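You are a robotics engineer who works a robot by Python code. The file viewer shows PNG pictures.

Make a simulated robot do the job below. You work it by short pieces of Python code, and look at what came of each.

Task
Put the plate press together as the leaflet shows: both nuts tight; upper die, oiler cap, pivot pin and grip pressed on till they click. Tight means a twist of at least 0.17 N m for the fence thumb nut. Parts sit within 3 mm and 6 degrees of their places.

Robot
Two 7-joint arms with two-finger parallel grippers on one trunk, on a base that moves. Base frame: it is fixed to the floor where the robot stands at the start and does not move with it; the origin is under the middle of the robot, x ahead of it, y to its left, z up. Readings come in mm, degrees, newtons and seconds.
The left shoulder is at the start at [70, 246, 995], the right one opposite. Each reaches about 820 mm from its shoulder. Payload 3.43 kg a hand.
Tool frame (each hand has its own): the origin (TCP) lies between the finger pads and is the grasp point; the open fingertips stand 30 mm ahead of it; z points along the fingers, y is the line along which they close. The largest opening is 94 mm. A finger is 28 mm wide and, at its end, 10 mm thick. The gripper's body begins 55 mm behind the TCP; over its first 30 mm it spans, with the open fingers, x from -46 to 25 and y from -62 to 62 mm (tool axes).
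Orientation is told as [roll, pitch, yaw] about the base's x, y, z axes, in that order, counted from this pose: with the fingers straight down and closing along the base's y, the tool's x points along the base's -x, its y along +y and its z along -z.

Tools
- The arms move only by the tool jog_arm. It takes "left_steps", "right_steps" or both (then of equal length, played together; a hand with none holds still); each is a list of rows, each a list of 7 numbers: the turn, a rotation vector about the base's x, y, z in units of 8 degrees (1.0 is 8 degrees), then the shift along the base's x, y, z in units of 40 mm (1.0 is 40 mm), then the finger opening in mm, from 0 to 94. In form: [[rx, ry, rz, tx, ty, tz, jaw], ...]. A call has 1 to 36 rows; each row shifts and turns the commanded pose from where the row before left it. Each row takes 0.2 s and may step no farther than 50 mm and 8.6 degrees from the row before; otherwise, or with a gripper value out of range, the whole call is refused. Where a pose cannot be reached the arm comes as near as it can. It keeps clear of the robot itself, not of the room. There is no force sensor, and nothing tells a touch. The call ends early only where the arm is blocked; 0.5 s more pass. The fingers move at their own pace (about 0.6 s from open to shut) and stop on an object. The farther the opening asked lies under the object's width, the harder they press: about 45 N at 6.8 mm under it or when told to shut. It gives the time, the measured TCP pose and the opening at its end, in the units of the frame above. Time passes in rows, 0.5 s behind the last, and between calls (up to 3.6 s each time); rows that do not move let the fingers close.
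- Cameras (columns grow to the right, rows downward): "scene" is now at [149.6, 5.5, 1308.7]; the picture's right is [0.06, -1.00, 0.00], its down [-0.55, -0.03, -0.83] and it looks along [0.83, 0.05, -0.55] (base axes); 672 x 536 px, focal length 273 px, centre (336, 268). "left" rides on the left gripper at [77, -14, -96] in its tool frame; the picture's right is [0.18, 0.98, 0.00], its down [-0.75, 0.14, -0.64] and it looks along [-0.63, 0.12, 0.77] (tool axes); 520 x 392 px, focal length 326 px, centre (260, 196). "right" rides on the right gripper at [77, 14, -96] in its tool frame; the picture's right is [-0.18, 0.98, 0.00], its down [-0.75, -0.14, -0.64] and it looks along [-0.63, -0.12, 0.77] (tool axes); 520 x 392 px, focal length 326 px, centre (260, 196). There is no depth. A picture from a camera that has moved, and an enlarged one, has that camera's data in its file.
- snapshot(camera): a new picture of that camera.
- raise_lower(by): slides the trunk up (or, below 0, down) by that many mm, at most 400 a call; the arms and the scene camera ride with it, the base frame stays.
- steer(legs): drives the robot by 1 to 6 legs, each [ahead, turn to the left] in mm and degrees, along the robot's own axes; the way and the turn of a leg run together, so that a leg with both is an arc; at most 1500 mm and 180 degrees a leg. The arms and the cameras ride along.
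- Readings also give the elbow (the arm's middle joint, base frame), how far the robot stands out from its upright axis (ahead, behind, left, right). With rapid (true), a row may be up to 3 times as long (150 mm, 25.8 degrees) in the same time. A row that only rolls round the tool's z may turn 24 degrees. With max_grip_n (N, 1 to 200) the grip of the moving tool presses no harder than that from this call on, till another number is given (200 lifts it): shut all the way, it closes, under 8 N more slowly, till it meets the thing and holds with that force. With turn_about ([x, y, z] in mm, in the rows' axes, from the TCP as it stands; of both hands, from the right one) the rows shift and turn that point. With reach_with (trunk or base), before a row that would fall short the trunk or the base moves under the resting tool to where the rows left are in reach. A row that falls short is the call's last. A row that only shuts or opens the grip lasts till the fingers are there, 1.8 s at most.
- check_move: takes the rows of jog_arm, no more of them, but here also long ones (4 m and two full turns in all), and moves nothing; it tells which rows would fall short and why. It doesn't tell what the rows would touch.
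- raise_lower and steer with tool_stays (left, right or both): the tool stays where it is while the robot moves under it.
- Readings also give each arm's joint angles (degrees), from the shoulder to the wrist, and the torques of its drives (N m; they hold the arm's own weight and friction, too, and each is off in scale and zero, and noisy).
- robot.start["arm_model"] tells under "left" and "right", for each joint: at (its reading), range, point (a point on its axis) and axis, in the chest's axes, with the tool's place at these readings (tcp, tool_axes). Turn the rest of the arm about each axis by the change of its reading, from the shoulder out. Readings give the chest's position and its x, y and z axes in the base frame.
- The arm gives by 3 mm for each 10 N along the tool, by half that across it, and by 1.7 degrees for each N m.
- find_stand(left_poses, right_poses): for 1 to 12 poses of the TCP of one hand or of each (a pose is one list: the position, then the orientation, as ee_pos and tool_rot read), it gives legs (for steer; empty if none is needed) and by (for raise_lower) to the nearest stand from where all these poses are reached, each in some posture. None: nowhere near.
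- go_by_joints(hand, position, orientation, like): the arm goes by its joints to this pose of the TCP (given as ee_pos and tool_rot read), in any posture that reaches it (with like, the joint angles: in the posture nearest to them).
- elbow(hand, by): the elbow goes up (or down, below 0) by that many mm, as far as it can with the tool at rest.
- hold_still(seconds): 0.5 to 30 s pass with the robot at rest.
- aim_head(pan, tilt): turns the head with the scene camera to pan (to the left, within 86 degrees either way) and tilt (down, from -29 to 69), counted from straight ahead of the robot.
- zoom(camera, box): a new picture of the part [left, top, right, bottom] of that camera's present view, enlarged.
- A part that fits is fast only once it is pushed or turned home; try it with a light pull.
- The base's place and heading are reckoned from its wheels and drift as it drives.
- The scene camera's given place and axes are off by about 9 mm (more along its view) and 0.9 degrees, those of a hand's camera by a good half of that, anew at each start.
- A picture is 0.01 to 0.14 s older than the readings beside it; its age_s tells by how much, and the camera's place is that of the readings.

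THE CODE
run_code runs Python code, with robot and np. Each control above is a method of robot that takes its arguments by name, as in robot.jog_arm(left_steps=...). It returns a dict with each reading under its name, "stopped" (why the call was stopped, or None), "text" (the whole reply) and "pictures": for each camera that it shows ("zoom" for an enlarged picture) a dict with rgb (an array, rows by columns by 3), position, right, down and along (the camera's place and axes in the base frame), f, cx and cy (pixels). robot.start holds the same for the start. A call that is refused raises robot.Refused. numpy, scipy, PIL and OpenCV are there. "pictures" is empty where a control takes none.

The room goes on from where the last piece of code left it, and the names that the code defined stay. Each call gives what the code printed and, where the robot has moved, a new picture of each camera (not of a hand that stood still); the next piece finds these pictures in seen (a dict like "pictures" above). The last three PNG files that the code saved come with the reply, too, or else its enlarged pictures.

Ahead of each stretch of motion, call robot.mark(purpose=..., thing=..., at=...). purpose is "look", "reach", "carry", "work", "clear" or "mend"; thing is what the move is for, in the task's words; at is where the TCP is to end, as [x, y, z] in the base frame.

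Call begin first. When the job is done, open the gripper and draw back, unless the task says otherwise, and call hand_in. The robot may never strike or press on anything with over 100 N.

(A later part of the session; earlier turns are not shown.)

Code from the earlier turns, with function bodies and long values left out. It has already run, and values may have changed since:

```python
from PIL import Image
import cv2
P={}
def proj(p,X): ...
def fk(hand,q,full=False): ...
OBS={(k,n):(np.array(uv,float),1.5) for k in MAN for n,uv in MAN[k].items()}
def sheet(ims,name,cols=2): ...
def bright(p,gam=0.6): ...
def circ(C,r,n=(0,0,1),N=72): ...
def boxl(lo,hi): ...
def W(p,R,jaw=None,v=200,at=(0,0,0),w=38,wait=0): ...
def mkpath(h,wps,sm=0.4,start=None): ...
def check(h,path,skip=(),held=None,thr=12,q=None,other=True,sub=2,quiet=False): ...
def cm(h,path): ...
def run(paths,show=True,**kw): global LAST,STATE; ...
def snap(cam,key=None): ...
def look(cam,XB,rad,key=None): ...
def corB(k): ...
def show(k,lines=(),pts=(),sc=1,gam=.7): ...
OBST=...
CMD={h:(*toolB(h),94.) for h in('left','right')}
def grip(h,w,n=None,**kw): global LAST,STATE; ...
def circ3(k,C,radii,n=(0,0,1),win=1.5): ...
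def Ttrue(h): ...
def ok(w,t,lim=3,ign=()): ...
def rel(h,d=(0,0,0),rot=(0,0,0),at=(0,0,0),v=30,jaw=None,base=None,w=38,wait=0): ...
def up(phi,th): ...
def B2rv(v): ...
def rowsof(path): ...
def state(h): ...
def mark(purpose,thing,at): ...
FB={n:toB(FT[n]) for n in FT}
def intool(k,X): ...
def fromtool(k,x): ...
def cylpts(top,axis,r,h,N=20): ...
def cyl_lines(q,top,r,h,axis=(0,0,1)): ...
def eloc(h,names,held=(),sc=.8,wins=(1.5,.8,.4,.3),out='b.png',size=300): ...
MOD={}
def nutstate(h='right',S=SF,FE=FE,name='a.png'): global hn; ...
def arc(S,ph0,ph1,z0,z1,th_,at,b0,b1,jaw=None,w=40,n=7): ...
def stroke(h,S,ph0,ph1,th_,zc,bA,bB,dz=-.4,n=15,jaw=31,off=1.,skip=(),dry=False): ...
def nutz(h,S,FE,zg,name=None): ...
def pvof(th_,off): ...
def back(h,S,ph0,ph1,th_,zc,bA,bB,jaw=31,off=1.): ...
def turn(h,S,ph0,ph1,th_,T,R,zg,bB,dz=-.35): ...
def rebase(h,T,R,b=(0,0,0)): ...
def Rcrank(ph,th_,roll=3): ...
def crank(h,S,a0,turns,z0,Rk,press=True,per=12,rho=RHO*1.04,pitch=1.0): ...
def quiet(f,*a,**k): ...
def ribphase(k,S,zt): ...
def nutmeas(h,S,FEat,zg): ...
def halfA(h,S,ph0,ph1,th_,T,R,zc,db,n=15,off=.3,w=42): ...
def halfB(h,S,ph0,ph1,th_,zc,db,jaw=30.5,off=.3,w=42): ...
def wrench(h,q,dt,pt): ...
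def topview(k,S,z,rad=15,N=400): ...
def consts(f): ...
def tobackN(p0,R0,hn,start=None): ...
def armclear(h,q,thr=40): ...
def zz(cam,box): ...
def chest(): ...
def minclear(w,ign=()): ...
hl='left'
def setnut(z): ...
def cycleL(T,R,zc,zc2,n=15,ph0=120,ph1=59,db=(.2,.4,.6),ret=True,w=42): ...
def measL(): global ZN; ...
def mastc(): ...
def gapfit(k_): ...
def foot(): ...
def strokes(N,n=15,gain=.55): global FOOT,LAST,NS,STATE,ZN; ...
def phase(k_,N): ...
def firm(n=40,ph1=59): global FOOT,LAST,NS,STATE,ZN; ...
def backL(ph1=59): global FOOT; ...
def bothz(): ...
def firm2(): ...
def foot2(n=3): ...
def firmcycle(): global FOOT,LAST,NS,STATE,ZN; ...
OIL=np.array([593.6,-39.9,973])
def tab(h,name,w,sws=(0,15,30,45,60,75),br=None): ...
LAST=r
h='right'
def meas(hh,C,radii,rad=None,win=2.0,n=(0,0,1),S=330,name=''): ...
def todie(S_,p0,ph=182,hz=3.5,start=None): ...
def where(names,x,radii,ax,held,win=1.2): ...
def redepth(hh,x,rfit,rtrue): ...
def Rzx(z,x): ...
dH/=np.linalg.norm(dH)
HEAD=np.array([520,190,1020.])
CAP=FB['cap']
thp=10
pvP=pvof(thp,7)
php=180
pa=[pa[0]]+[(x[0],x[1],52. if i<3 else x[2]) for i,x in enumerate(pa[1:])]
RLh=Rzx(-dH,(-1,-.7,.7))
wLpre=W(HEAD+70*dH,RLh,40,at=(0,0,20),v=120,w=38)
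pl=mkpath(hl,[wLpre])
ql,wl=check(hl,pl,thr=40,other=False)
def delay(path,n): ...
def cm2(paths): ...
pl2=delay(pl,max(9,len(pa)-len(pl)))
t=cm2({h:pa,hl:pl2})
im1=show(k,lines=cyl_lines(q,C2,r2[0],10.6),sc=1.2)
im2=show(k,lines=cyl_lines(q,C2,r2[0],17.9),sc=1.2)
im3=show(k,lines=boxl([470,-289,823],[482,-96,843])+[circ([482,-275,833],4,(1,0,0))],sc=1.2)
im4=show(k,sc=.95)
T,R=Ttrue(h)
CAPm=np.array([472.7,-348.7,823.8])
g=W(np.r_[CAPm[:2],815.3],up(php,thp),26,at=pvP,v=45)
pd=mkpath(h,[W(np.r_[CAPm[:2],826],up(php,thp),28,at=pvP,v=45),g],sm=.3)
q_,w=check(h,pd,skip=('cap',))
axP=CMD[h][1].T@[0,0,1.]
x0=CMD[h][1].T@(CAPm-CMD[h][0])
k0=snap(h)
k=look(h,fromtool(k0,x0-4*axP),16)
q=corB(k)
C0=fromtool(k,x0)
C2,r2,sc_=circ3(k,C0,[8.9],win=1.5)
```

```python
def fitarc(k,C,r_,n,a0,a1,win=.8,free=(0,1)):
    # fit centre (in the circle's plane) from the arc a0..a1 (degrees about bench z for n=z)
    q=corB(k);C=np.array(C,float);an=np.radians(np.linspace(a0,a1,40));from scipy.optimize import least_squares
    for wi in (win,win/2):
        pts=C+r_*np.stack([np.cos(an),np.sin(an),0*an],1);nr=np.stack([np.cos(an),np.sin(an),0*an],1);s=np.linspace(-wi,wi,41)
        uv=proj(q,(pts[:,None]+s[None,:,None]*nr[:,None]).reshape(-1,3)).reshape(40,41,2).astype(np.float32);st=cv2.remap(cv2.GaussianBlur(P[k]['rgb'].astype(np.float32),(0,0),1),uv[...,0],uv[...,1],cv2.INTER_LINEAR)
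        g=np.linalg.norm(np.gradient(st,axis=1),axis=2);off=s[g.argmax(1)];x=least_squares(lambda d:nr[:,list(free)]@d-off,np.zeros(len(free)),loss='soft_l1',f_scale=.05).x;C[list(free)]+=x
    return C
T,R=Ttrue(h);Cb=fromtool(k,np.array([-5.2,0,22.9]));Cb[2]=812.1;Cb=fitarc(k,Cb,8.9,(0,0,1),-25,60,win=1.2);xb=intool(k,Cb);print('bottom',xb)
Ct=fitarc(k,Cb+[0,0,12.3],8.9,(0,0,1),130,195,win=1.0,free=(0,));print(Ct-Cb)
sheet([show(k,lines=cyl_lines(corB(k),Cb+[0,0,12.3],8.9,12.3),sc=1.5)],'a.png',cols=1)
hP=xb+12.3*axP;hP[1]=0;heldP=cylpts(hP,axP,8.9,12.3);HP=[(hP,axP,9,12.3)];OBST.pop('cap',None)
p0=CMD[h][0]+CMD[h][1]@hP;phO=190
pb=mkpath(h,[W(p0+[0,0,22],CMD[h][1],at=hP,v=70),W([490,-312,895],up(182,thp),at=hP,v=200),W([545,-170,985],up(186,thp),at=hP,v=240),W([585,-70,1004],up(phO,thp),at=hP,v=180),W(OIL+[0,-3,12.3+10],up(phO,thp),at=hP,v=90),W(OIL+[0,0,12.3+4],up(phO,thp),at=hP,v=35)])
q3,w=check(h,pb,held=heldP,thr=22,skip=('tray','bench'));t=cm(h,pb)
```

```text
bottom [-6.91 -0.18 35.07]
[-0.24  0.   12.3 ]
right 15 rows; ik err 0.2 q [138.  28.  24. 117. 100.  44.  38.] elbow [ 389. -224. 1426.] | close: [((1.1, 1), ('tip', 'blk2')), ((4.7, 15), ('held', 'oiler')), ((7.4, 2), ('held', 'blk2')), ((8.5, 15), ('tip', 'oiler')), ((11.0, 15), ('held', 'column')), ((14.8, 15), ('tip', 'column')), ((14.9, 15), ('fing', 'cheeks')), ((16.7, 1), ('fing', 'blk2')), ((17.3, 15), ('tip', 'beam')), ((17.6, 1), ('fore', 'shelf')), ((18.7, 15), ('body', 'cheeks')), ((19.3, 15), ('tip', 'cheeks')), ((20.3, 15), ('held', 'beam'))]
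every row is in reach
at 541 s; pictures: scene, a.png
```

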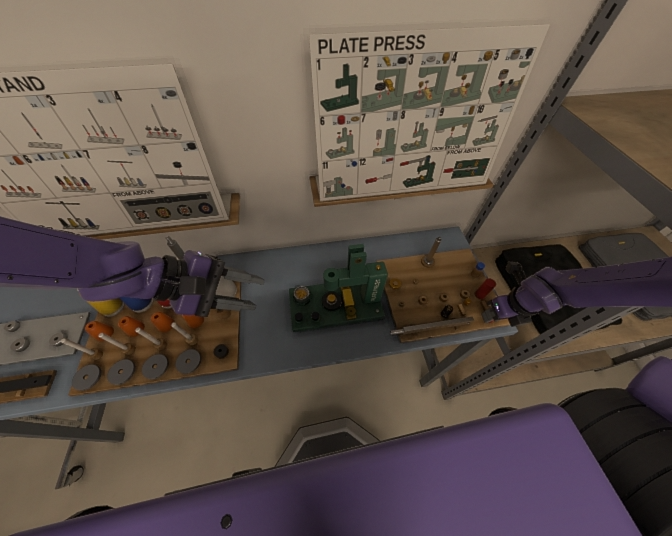

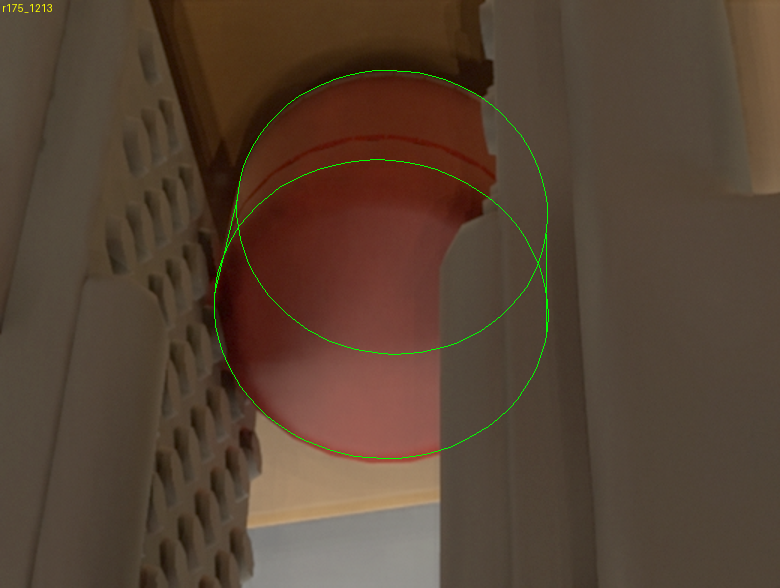

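```python
pb=mkpath(h,[W(p0+[-1,0,22],CMD[h][1],at=hP,v=70),W([490,-312,895],up(182,thp),at=hP,v=200),W([545,-170,985],up(186,thp),at=hP,v=240),W([574,-65,1000],up(phO,thp),at=hP,v=170),W(OIL+[-13,-2,12.3+7],up(phO,thp),at=hP,v=70)])
q3,w=check(h,pb,held=heldP,thr=16,skip=('tray','bench'));t=cm(h,pb)
if ok(w,t,lim=6,ign=('blk2',)):
    mark('carry','oiler cap',W(OIL+[0,0,5],up(phO,thp),at=hP)['p']);run({h:pb},show=False)
    k=look(h,OIL+[-4,0,0],22);k2=look('scene',OIL+[-5,0,5],30)
    sheet([show(k,lines=cyl_lines(corB(k),OIL,5,7),sc=1.2),show(k2,lines=cyl_lines(corB(k2),OIL,5,7),sc=.95)],'a.png')
```

```text
right 14 rows; ik err 0.2 q [140.  29.  24. 120.  99.  44.  40.] elbow [ 381. -228. 1431.] | close: [((1.1, 1), ('tip', 'blk2')), ((6.0, 14), ('held', 'oiler')), ((7.6, 1), ('held', 'blk2')), ((13.5, 14), ('tip', 'oiler')), ((14.0, 14), ('held', 'column'))]
every row is in reach
at 544 s; pictures: scene, right, a.png
```

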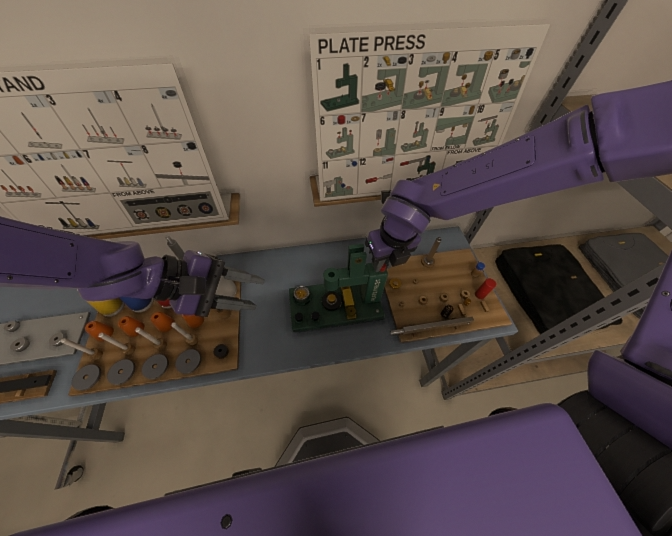

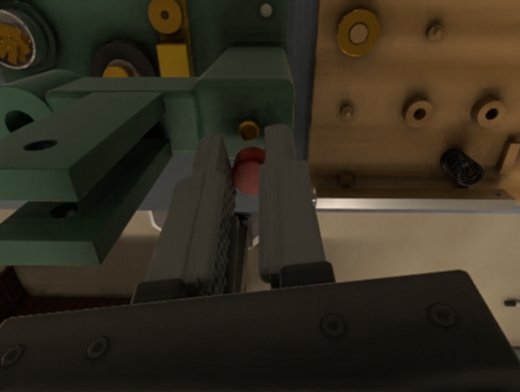

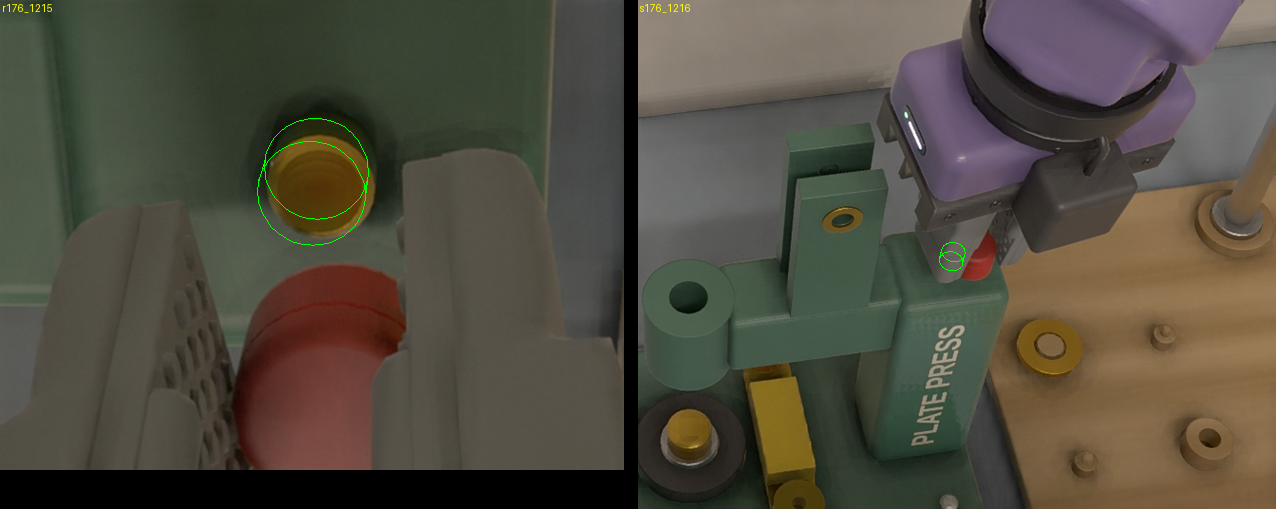

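```python
MOD['nutB0']=('c',np.array([640,29.6,843.5]),3.33);MOD['nutB1']=('c',np.array([640,29.6,843.5]),12.26)
FO=['bwash0','nutB0','nutB1','screwB','guide0','holdL0','holdL1']
T,R=eloc(h,FO,held=HP,out='b.png')
k=look(h,OIL+[0,0,-2],9);q=corB(k);C2,r2,sc_=circ3(k,OIL,[5.0],win=1.2);print(C2,r2)
sheet([show(k,sc=1.2,gam=.6),show(k,lines=cyl_lines(q,C2,r2[0],7),sc=1.2)],'a.png')
print([ (o[0],o[1]) for o in OBS if 'oil' in str(o[0])+str(o[1])][:10] if isinstance(OBS,list) else OBS.get('oiler'), FB.get('oiler'))
```

```text
right eloc true-cmd [ 0.7  -0.58  1.28] [ 0.14  0.05 -0.31] prior chi2 11.2 {'bwash0': (59, 0.07), 'nutB0': (59, 0.03), 'nutB1': (42, 0.06), 'screwB': (59, 0.18), 'guide0': (14, 0.18), 'holdL0': (58, 0.06), 'holdL1': (59, 0.04)}
[594.13 -40.12 973.  ] [4.97]
None [593.9  -40.08 972.8 ]
at 544 s; pictures: b.png, a.png
```

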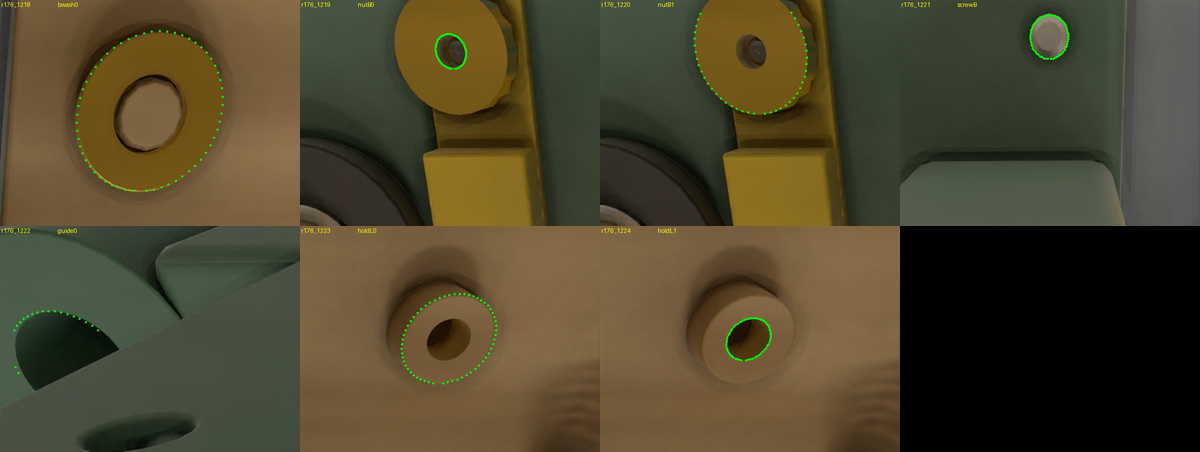

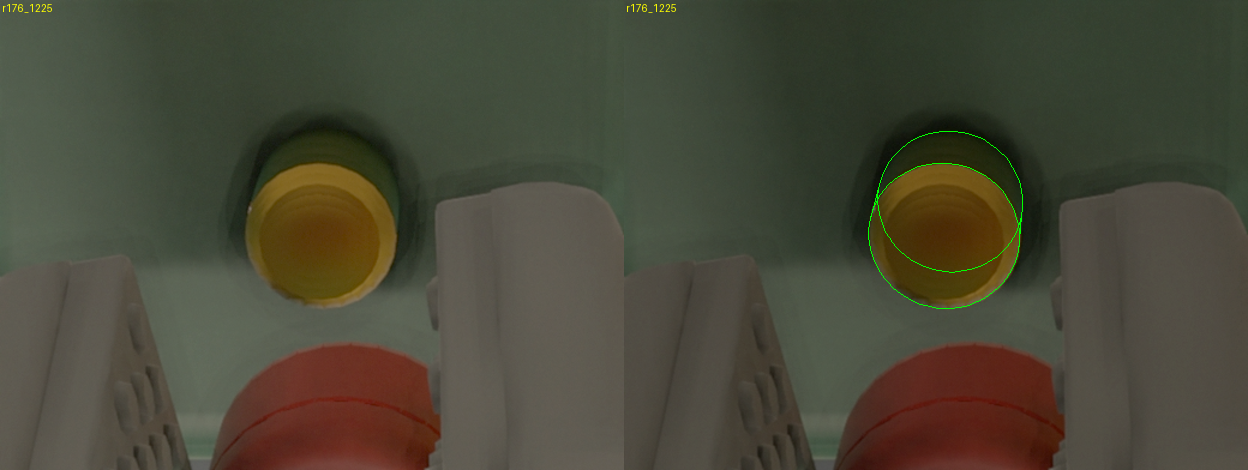

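```python
OIL=np.array([594.05,-40.1,973.5]);rebase(h,T,R);xb=hP-12.3*axP
run({h:mkpath(h,[W(OIL+[-3,0,5],CMD[h][1],at=xb,v=30),W(OIL+[0,0,2],CMD[h][1],at=xb,v=15)],sm=.25)},show=False)
T,R=eloc(h,FO,held=HP,out=None);print('cap bottom',T+R@xb,'axis',R@axP)
k=look(h,fromtool(snap(h),hP-4*axP),14);k2=look('scene',OIL+[-5,0,5],30);Cb=fitarc(k,fromtool(k,xb),8.9,(0,0,1),-20,65,win=.8);print(intool(k,Cb)-xb)
sheet([show(k,lines=cyl_lines(corB(k),T+R@hP,8.9,12.3),sc=1.2),show(k2,sc=.95)],'a.png')
```

```text
right eloc true-cmd [-0.41  0.59 -1.58] [ 0.2   0.12 -0.29] prior chi2 13.4 {'bwash0': (59, 0.08), 'nutB0': (59, 0.12), 'nutB1': (59, 0.12), 'screwB': (59, 0.19), 'guide0': (36, 0.14), 'holdL0': (57, 0.08), 'holdL1': (59, 0.04)}
cap bottom [593.57 -39.38 973.92] axis [ 0. -0.  1.]
[ 0.01 -0.12  0.  ]
at 545 s; pictures: scene, right, a.png
```

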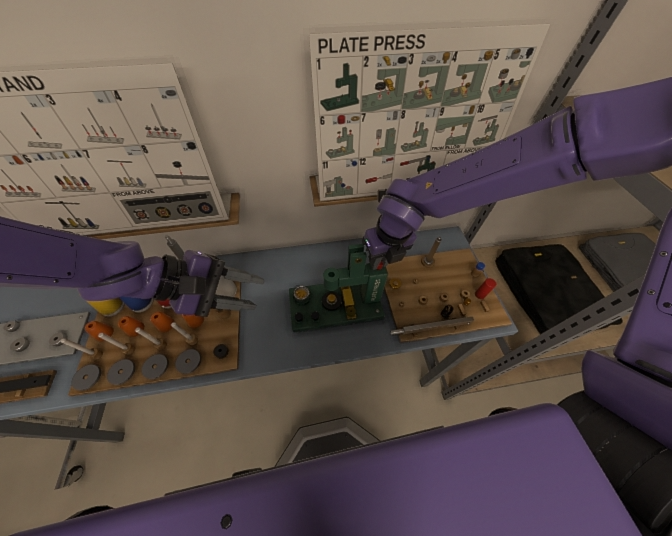

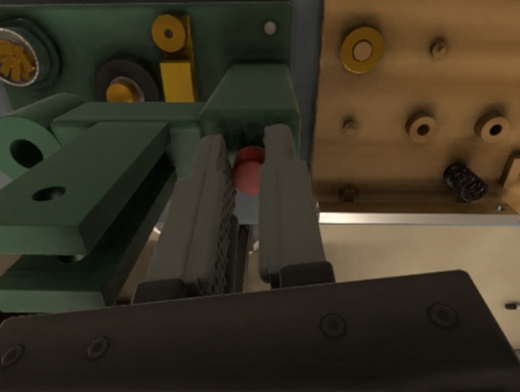

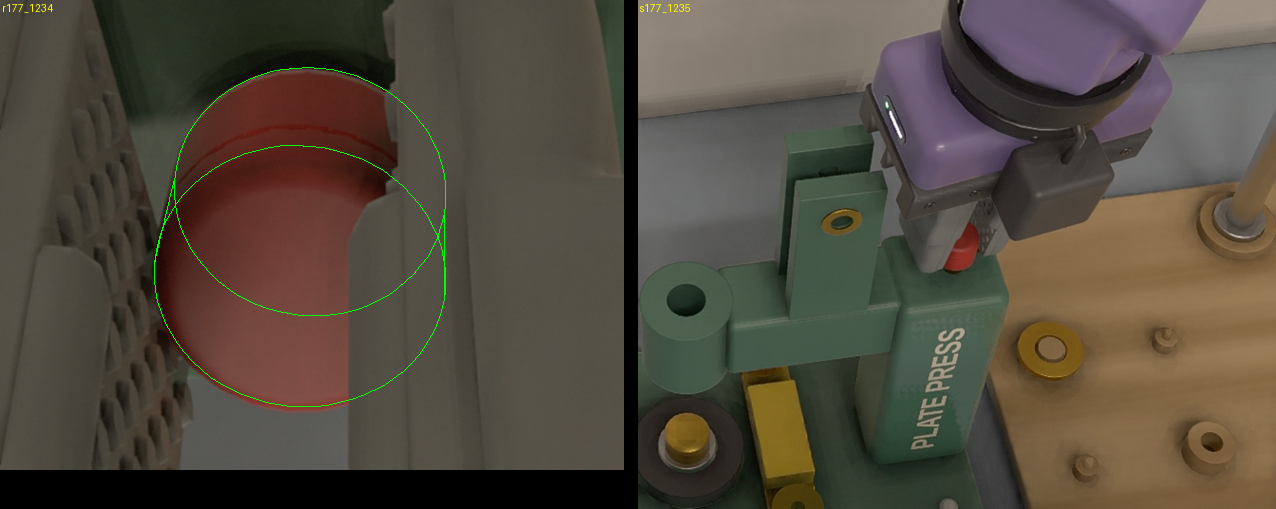

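```python
mark('work','oiler cap',W(np.r_[OIL[:2],966],CMD[h][1],at=xb)['p'])
tq0=np.array(LAST['right_joint torques']);e=OIL-(T+R@xb)
def force(hh,tq0,pt):
    q=np.array(LAST[hh+'_joint angles']);c,Rc=chest();T_,R_,pts,axs=fk(hh,q,True);pts=pts@Rc.T+c;axs=axs@Rc.T;J=np.cross(axs,(np.array(pt)-pts)/1000);sg=np.array([.6,.5,.4,.4,.15,.15,.1])
    return np.linalg.lstsq(J/sg[:,None],(np.array(LAST[hh+'_joint torques'])-tq0)/sg,rcond=None)[0].round(1)
def capstate():
    T,R=quiet(eloc,h,FO,held=HP,out=None);k=look(h,fromtool(snap(h),hP-4*axP),14);Ct=fitarc(k,fromtool(k,hP),8.9,(0,0,1),140,200,win=1.2,free=(0,))
    print('cap bottom',(T+R@xb).round(2),'true-cmd',(T-CMD[h][0]).round(2),'top slip',(intool(k,Ct)-hP).round(2),'F',force(h,tq0,OIL),'w',LAST['right_grip_width'])
    sheet([show(k,lines=cyl_lines(corB(k),T+R@hP,8.9,12.3),sc=1.2),show(look('scene',OIL+[-5,0,0],24),sc=.95)],'a.png');return T,R
run({h:mkpath(h,[rel(h,(e[0]*.8,e[1]*.8,-1),v=8),rel(h,(e[0]*.8,e[1]*.8,-8.5),v=12)],sm=.2)},show=False)
T,R=capstate()
```

```text
cap bottom [593.53 -40.3  965.43] true-cmd [-0.88  0.23 -1.57] top slip [-0.34 -0.06 -0.06] F [-0.5 -0.6 -1.3] w 16.9
at 547 s; pictures: scene, right, a.png
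```

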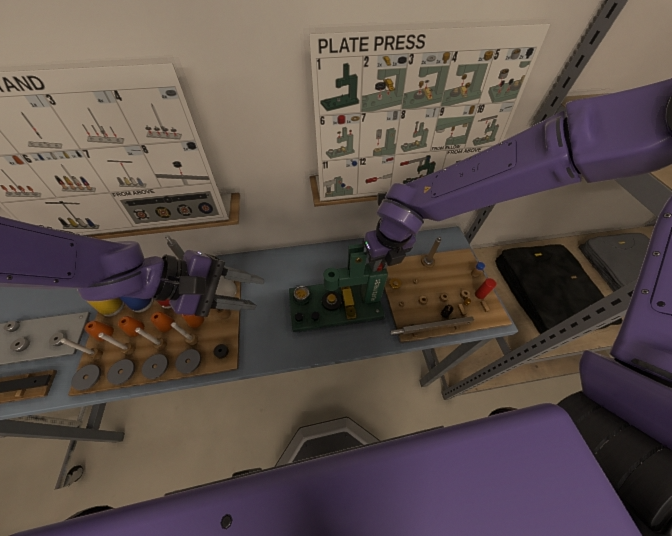

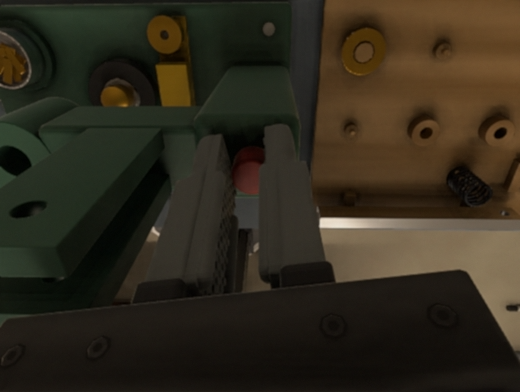

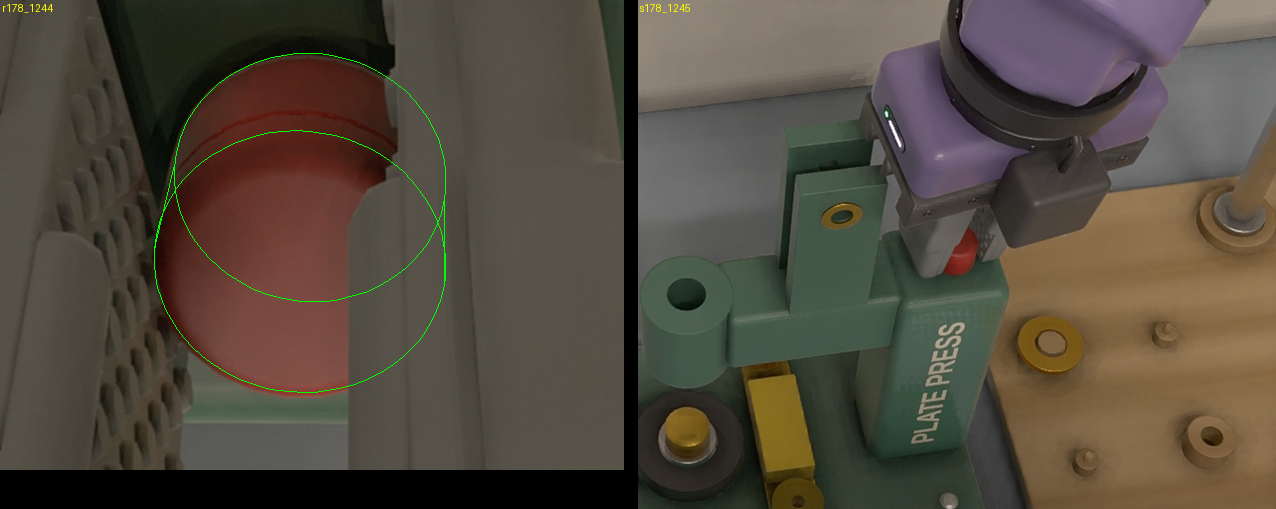

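```python
run({h:mkpath(h,[rel(h,(0,0,-5),v=10)],sm=.2)},show=False);T,R=capstate()
```

```text
cap bottom [593.96 -40.35 964.2 ] true-cmd [-0.56  0.23  2.2 ] top slip [-0.32 -0.06 -0.06] F [ -0.2   1.7 -11. ] w 16.9
at 548 s; pictures: scene, a.png
```

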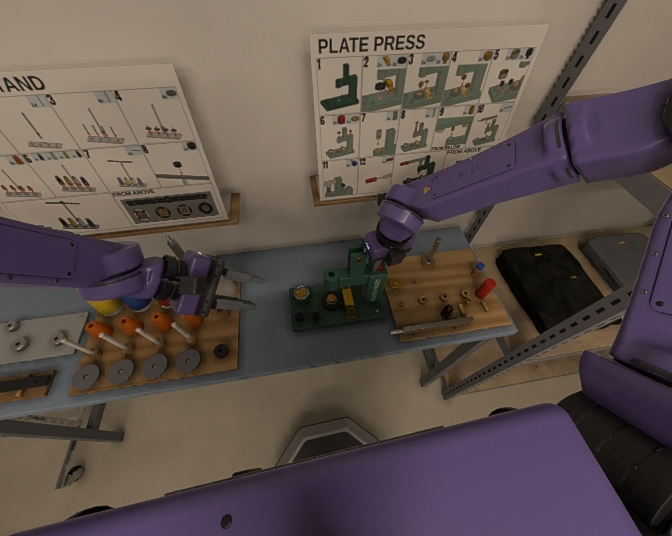

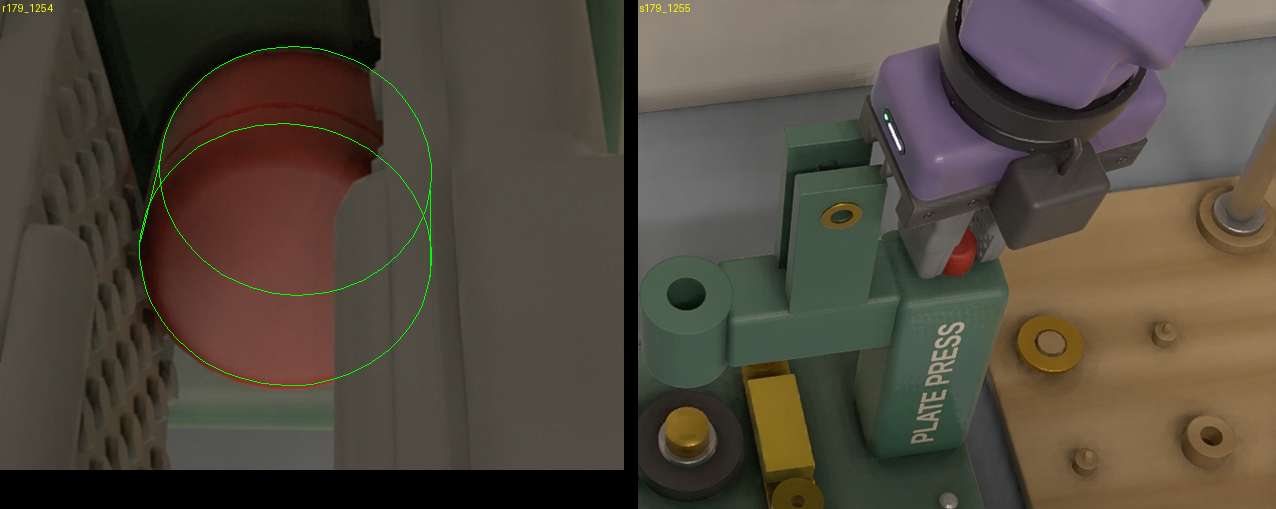

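```python
run({h:mkpath(h,[rel(h,(0,0,-6),v=12)],sm=.2)},show=False);T,R=capstate()
```

```text
cap bottom [594.23 -39.82 962.29] true-cmd [-0.35  0.85  6.29] top slip [-0.24 -0.04 -0.04] F [  0.1   3.2 -21.7] w 16.9
at 549 s; pictures: scene, a.png
```

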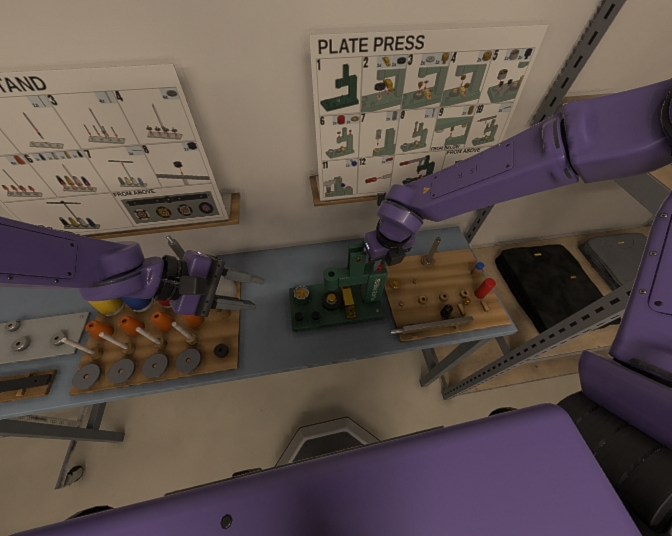

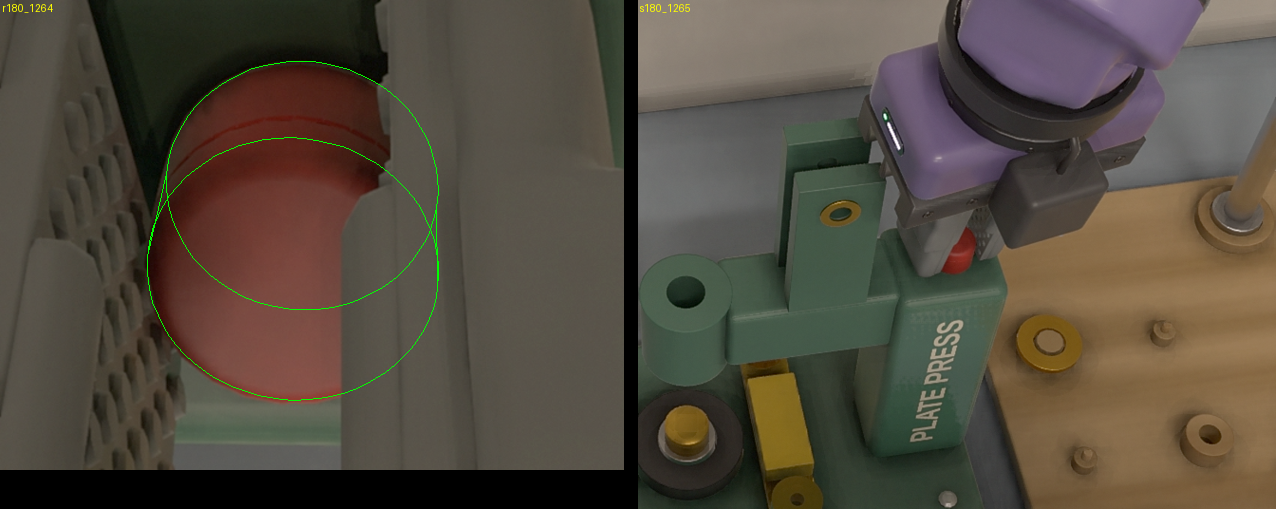

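```python
run({h:mkpath(h,[rel(h,(0,0,-4),v=12)],sm=.2)},show=False);T,R=capstate()
```

```text
cap bottom [593.78 -40.28 958.27] true-cmd [-0.99  0.41  6.27] top slip [-0.18 -0.03 -0.03] F [ -1.2   4.3 -29.4] w 16.9
at 549 s; pictures: scene, a.png
```

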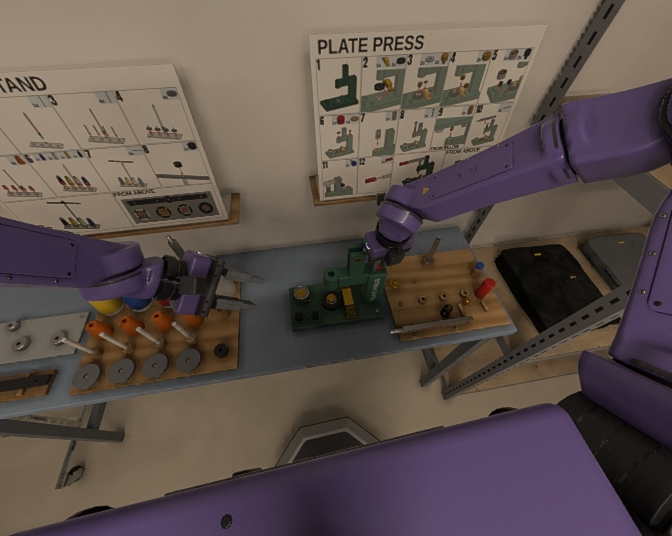

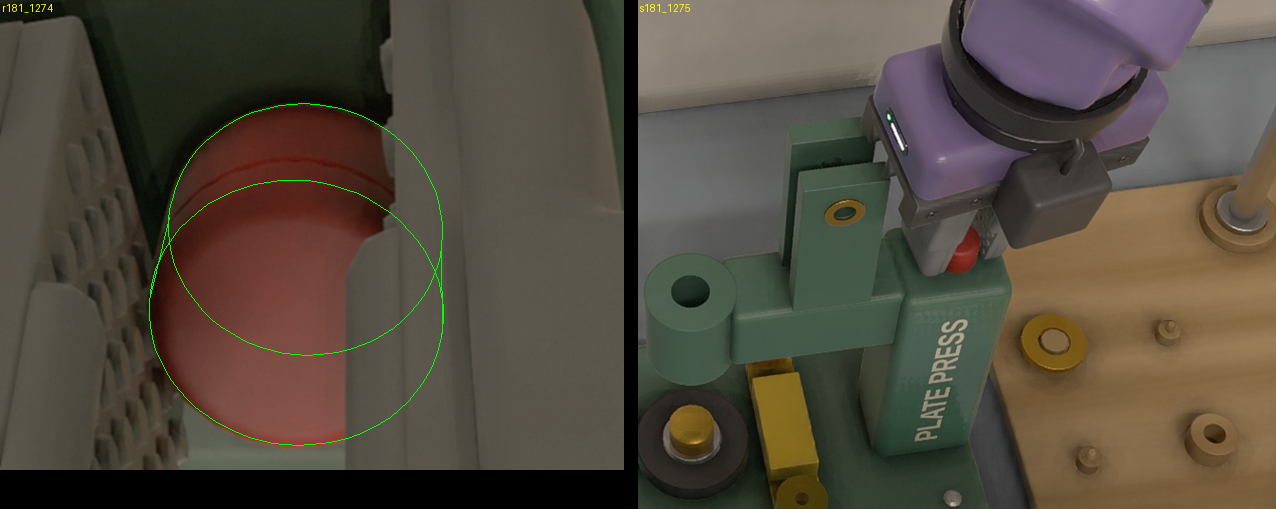

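```python
state(h);T,R=eloc(h,FO,held=HP,out='b.png',wins=(5,3,1.5,.8,.4,.3));print('cap bottom',T+R@xb)
ims=[]
for k_ in ['s177_1235','s178_1245','s179_1255','s180_1265','s181_1275']:
    im=P[k_]['rgb'];
    if not ims: ref=im[330:470,270:380].copy()
    m=cv2.matchTemplate(im,ref,cv2.TM_CCOEFF_NORMED);y,x=np.unravel_index(m.argmax(),m.shape);print(k_,x-270,y-330)
    ims.append(cv2.resize(bright(P[k_])['rgb'][y-110:y-10,x+10:x+110],(400,400),interpolation=cv2.INTER_CUBIC))
Image.fromarray(np.vstack([np.hstack(ims[:3]),np.hstack(ims[3:]+[0*ims[0]])])).save('a.png')
```

```text
right cmd [595.1 -40.6 987.7] [ 10. -10.  -0.] err cam [-1.7  1.  12.6] ee [ 0.4 -0.6 12. ] [-0.  -0.7  0.1] grip 16.9 q [136, 27, 24, 116, 99, 41, 40] elbow [ 396. -221. 1421.]
right eloc true-cmd [-0.69  0.71 11.62] [-0.09 -0.58  0.15] prior chi2 234.5 {'bwash0': (59, 0.12), 'nutB0': (59, 0.06), 'nutB1': (59, 0.08), 'screwB': (59, 0.14), 'guide0': (2, 0.39), 'holdL0': (57, 0.06), 'holdL1': (59, 0.05)}
cap bottom [594.1  -40.02 963.62]
s177_1235 0 0
s178_1245 0 -6
s179_1255 0 -6
s180_1265 -1 -8
s181_1275 3 -9
at 549 s; pictures: b.png, a.png
```

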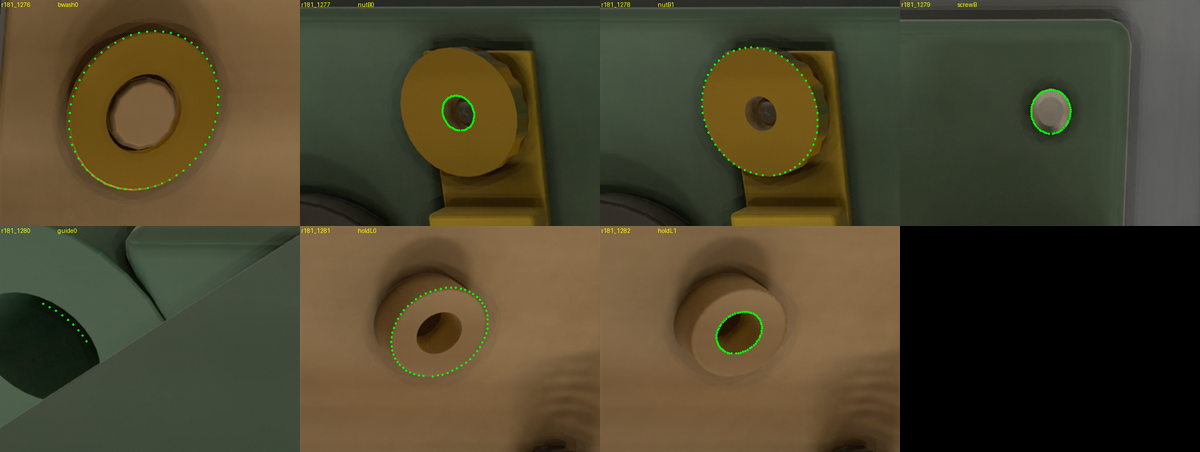

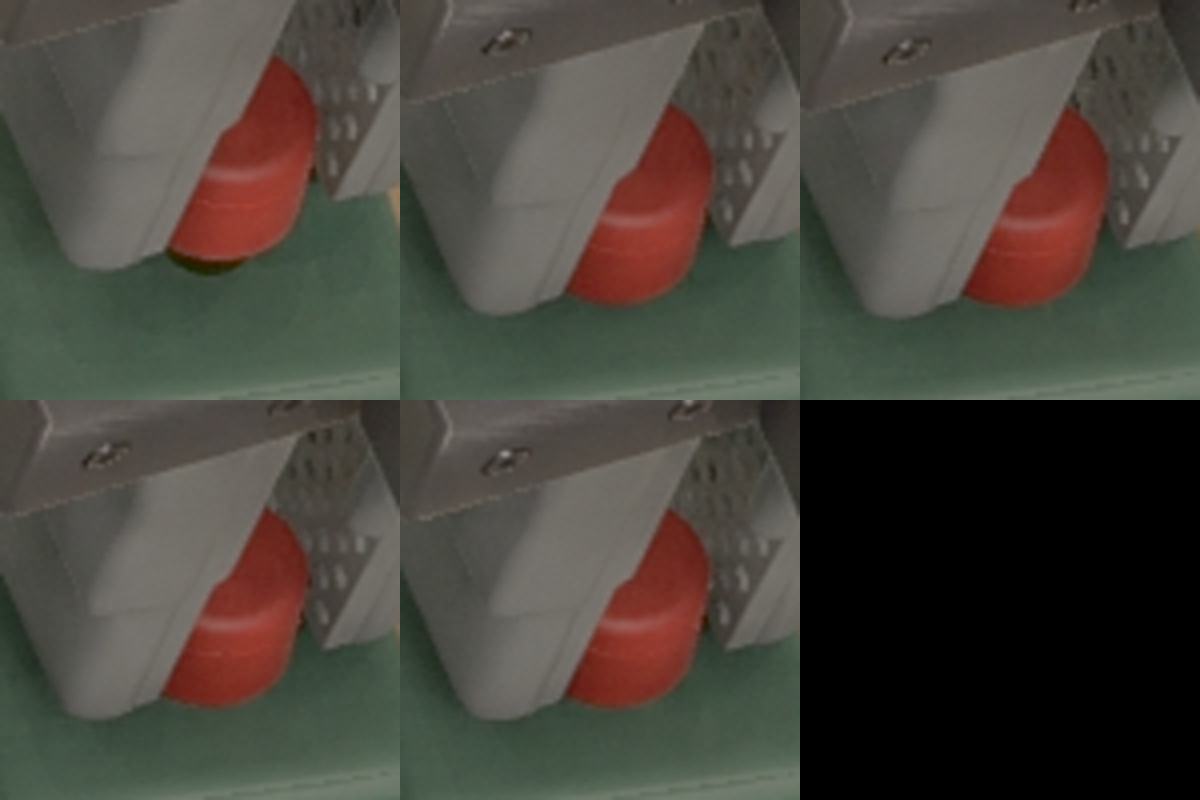

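```python
run({h:mkpath(h,[rel(h,(0,0,16),v=25)],sm=.2)},show=False);state(h);T,R=capstate()
k_=look('scene',OIL+[-5,0,0],24);im=P[k_]['rgb'];m=cv2.matchTemplate(im,ref,cv2.TM_CCOEFF_NORMED);y,x=np.unravel_index(m.argmax(),m.shape)
Image.fromarray(np.hstack([ims[-1],cv2.resize(bright(P[k_])['rgb'][y-110:y-10,x+10:x+110],(400,400),interpolation=cv2.INTER_CUBIC)])).save('b.png')
```

```text
right cmd [ 595.1  -40.6 1003.7] [ 10. -10.  -0.] err cam [-0.8  0.5 -3.9] ee [ 0.8 -0.7 -4. ] [-0.   0.1  0. ] grip 16.9 q [136, 27, 24, 116, 100, 42, 39] elbow [ 395. -219. 1419.]
cap bottom [593.98 -40.69 964.53] true-cmd [-0.45 -0.05 -3.47] top slip [-0.23 -0.04 -0.04] F [ 2.3 -1.3  4.7] w 16.9
at 551 s; pictures: scene, a.png, b.png
```

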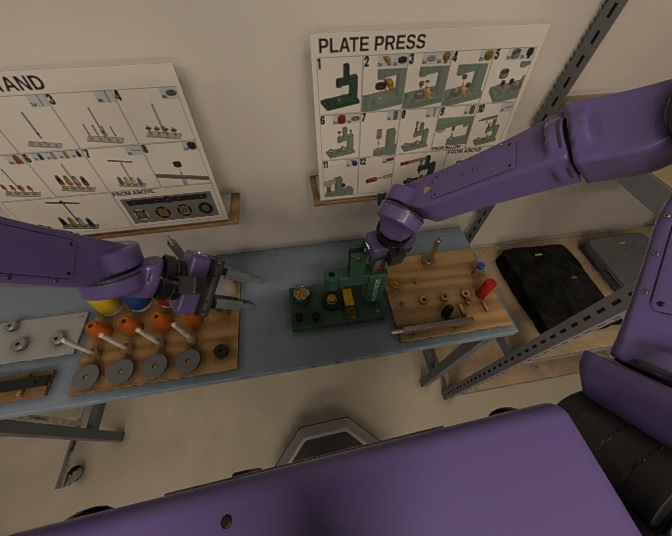

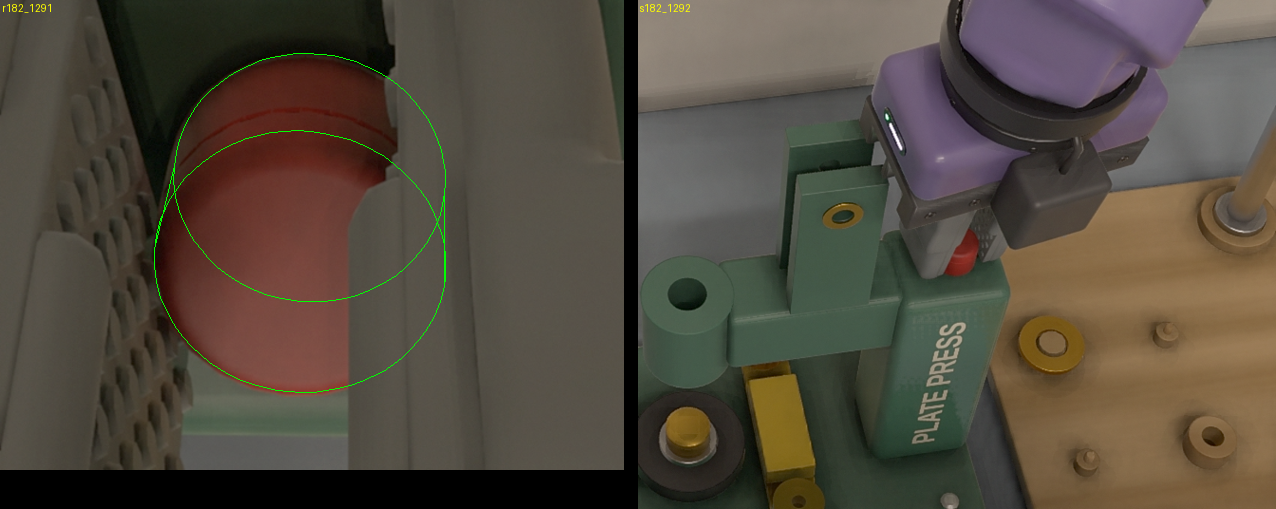

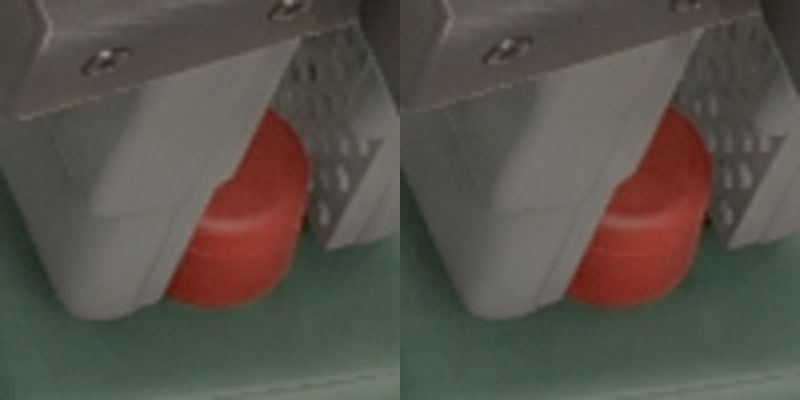

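```python
run({h:mkpath(h,[rel(h,(0,0,2),v=10)],sm=.1)},show=False);state(h);T,R=capstate()
k_=look('scene',OIL+[-5,0,0],24);im=P[k_]['rgb'];m=cv2.matchTemplate(im,ref,cv2.TM_CCOEFF_NORMED);y,x=np.unravel_index(m.argmax(),m.shape)
Image.fromarray(np.hstack([ims[-1],cv2.resize(bright(P[k_])['rgb'][y-110:y-10,x+10:x+110],(400,400),interpolation=cv2.INTER_CUBIC)])).save('b.png')
```

```text
right cmd [ 595.1  -40.6 1005.7] [ 10. -10.   0.] err cam [-1.1  1.1 -1. ] ee [ 0.5 -0.2 -1.3] [ 0.1  0.1 -0. ] grip 16.9 q [137, 28, 24, 116, 100, 43, 38] elbow [ 394. -221. 1424.]
cap bottom [594.32 -40.11 968.53] true-cmd [-0.14  0.47 -1.47] top slip [-0.21 -0.04 -0.04] F [ 1.1 -0.2  1.9] w 16.9
at 551 s; pictures: scene, right, a.png, b.png
```

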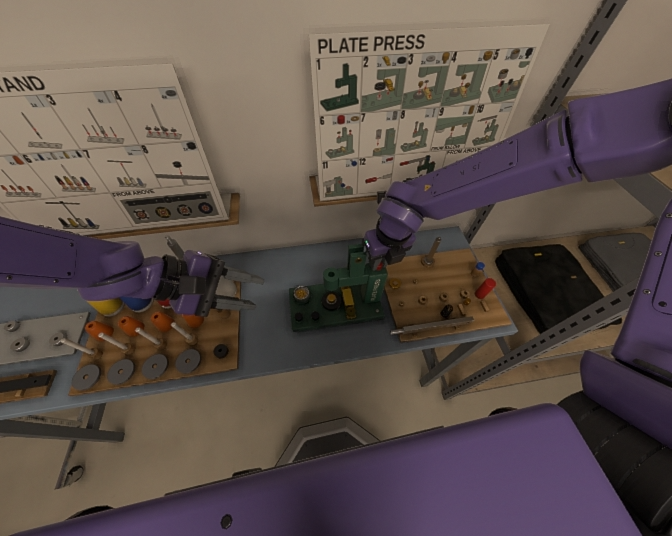

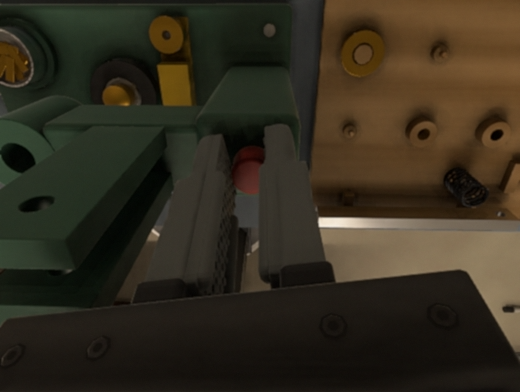

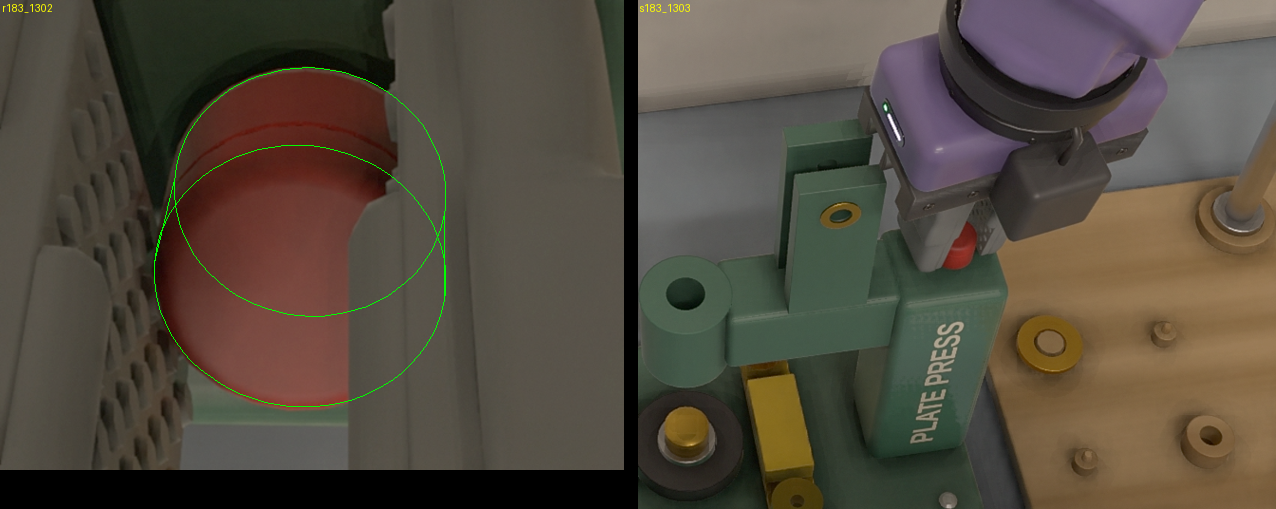

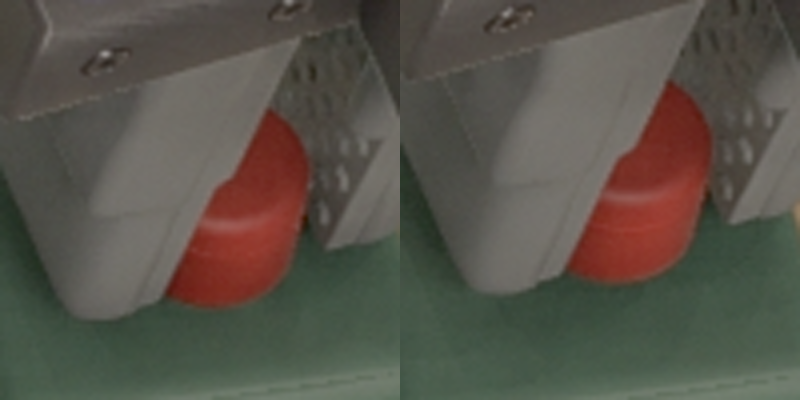

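```python
mark('mend','oiler cap',W(np.r_[OIL[:2],965],CMD[h][1],at=xb)['p'])
run({h:mkpath(h,[rel(h,(0,-.2,8),v=25,wait=.1),rel(h,(0,-.2,-2),v=20),rel(h,(0,-.2,-15),v=14)],sm=.15)},show=False);state(h)
def capimg():
    k_=look('scene',OIL+[-5,0,0],24);im=P[k_]['rgb'];m=cv2.matchTemplate(im,ref,cv2.TM_CCOEFF_NORMED);y,x=np.unravel_index(m.argmax(),m.shape);return cv2.resize(bright(P[k_])['rgb'][y-110:y-10,x+10:x+110],(400,400),interpolation=cv2.INTER_CUBIC)
print(force(h,tq0,OIL));i1=capimg()
mark('work','oiler cap',W(np.r_[OIL[:2],965],CMD[h][1],at=xb)['p'])
run({h:mkpath(h,[rel(h,(0,0,12.6),v=20)],sm=.2)},show=False);state(h);T,R=capstate();i2=capimg()
Image.fromarray(np.hstack([ims[-1],i1,i2])).save('b.png')
```

```text
right cmd [595.1 -40.8 990.7] [ 10. -10.   0.] err cam [-0.2  0.5 10.2] ee [ 0.4 -1.   9.6] [ 0.  -0.6  0.1] grip 16.9 q [136, 27, 24, 116, 99, 42, 40] elbow [ 397. -222. 1420.]
[ -0.5   3.5 -24.8]
right cmd [ 595.1  -40.8 1003.3] [ 10. -10.  -0.] err cam [ 0.3  1.6 -3.5] ee [ 0.7 -1.1 -2.9] [ 0.2 -0.1  0.1] grip 16.9 q [136, 28, 24, 116, 99, 42, 40] elbow [ 394. -225. 1420.]
cap bottom [593.95 -40.42 964.49] true-cmd [-0.58  0.29 -3.11] top slip [-0.19 -0.03 -0.03] F [-0.6 -3.2  2.6] w 16.9
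at 555 s; pictures: scene, right, a.png, b.png
```

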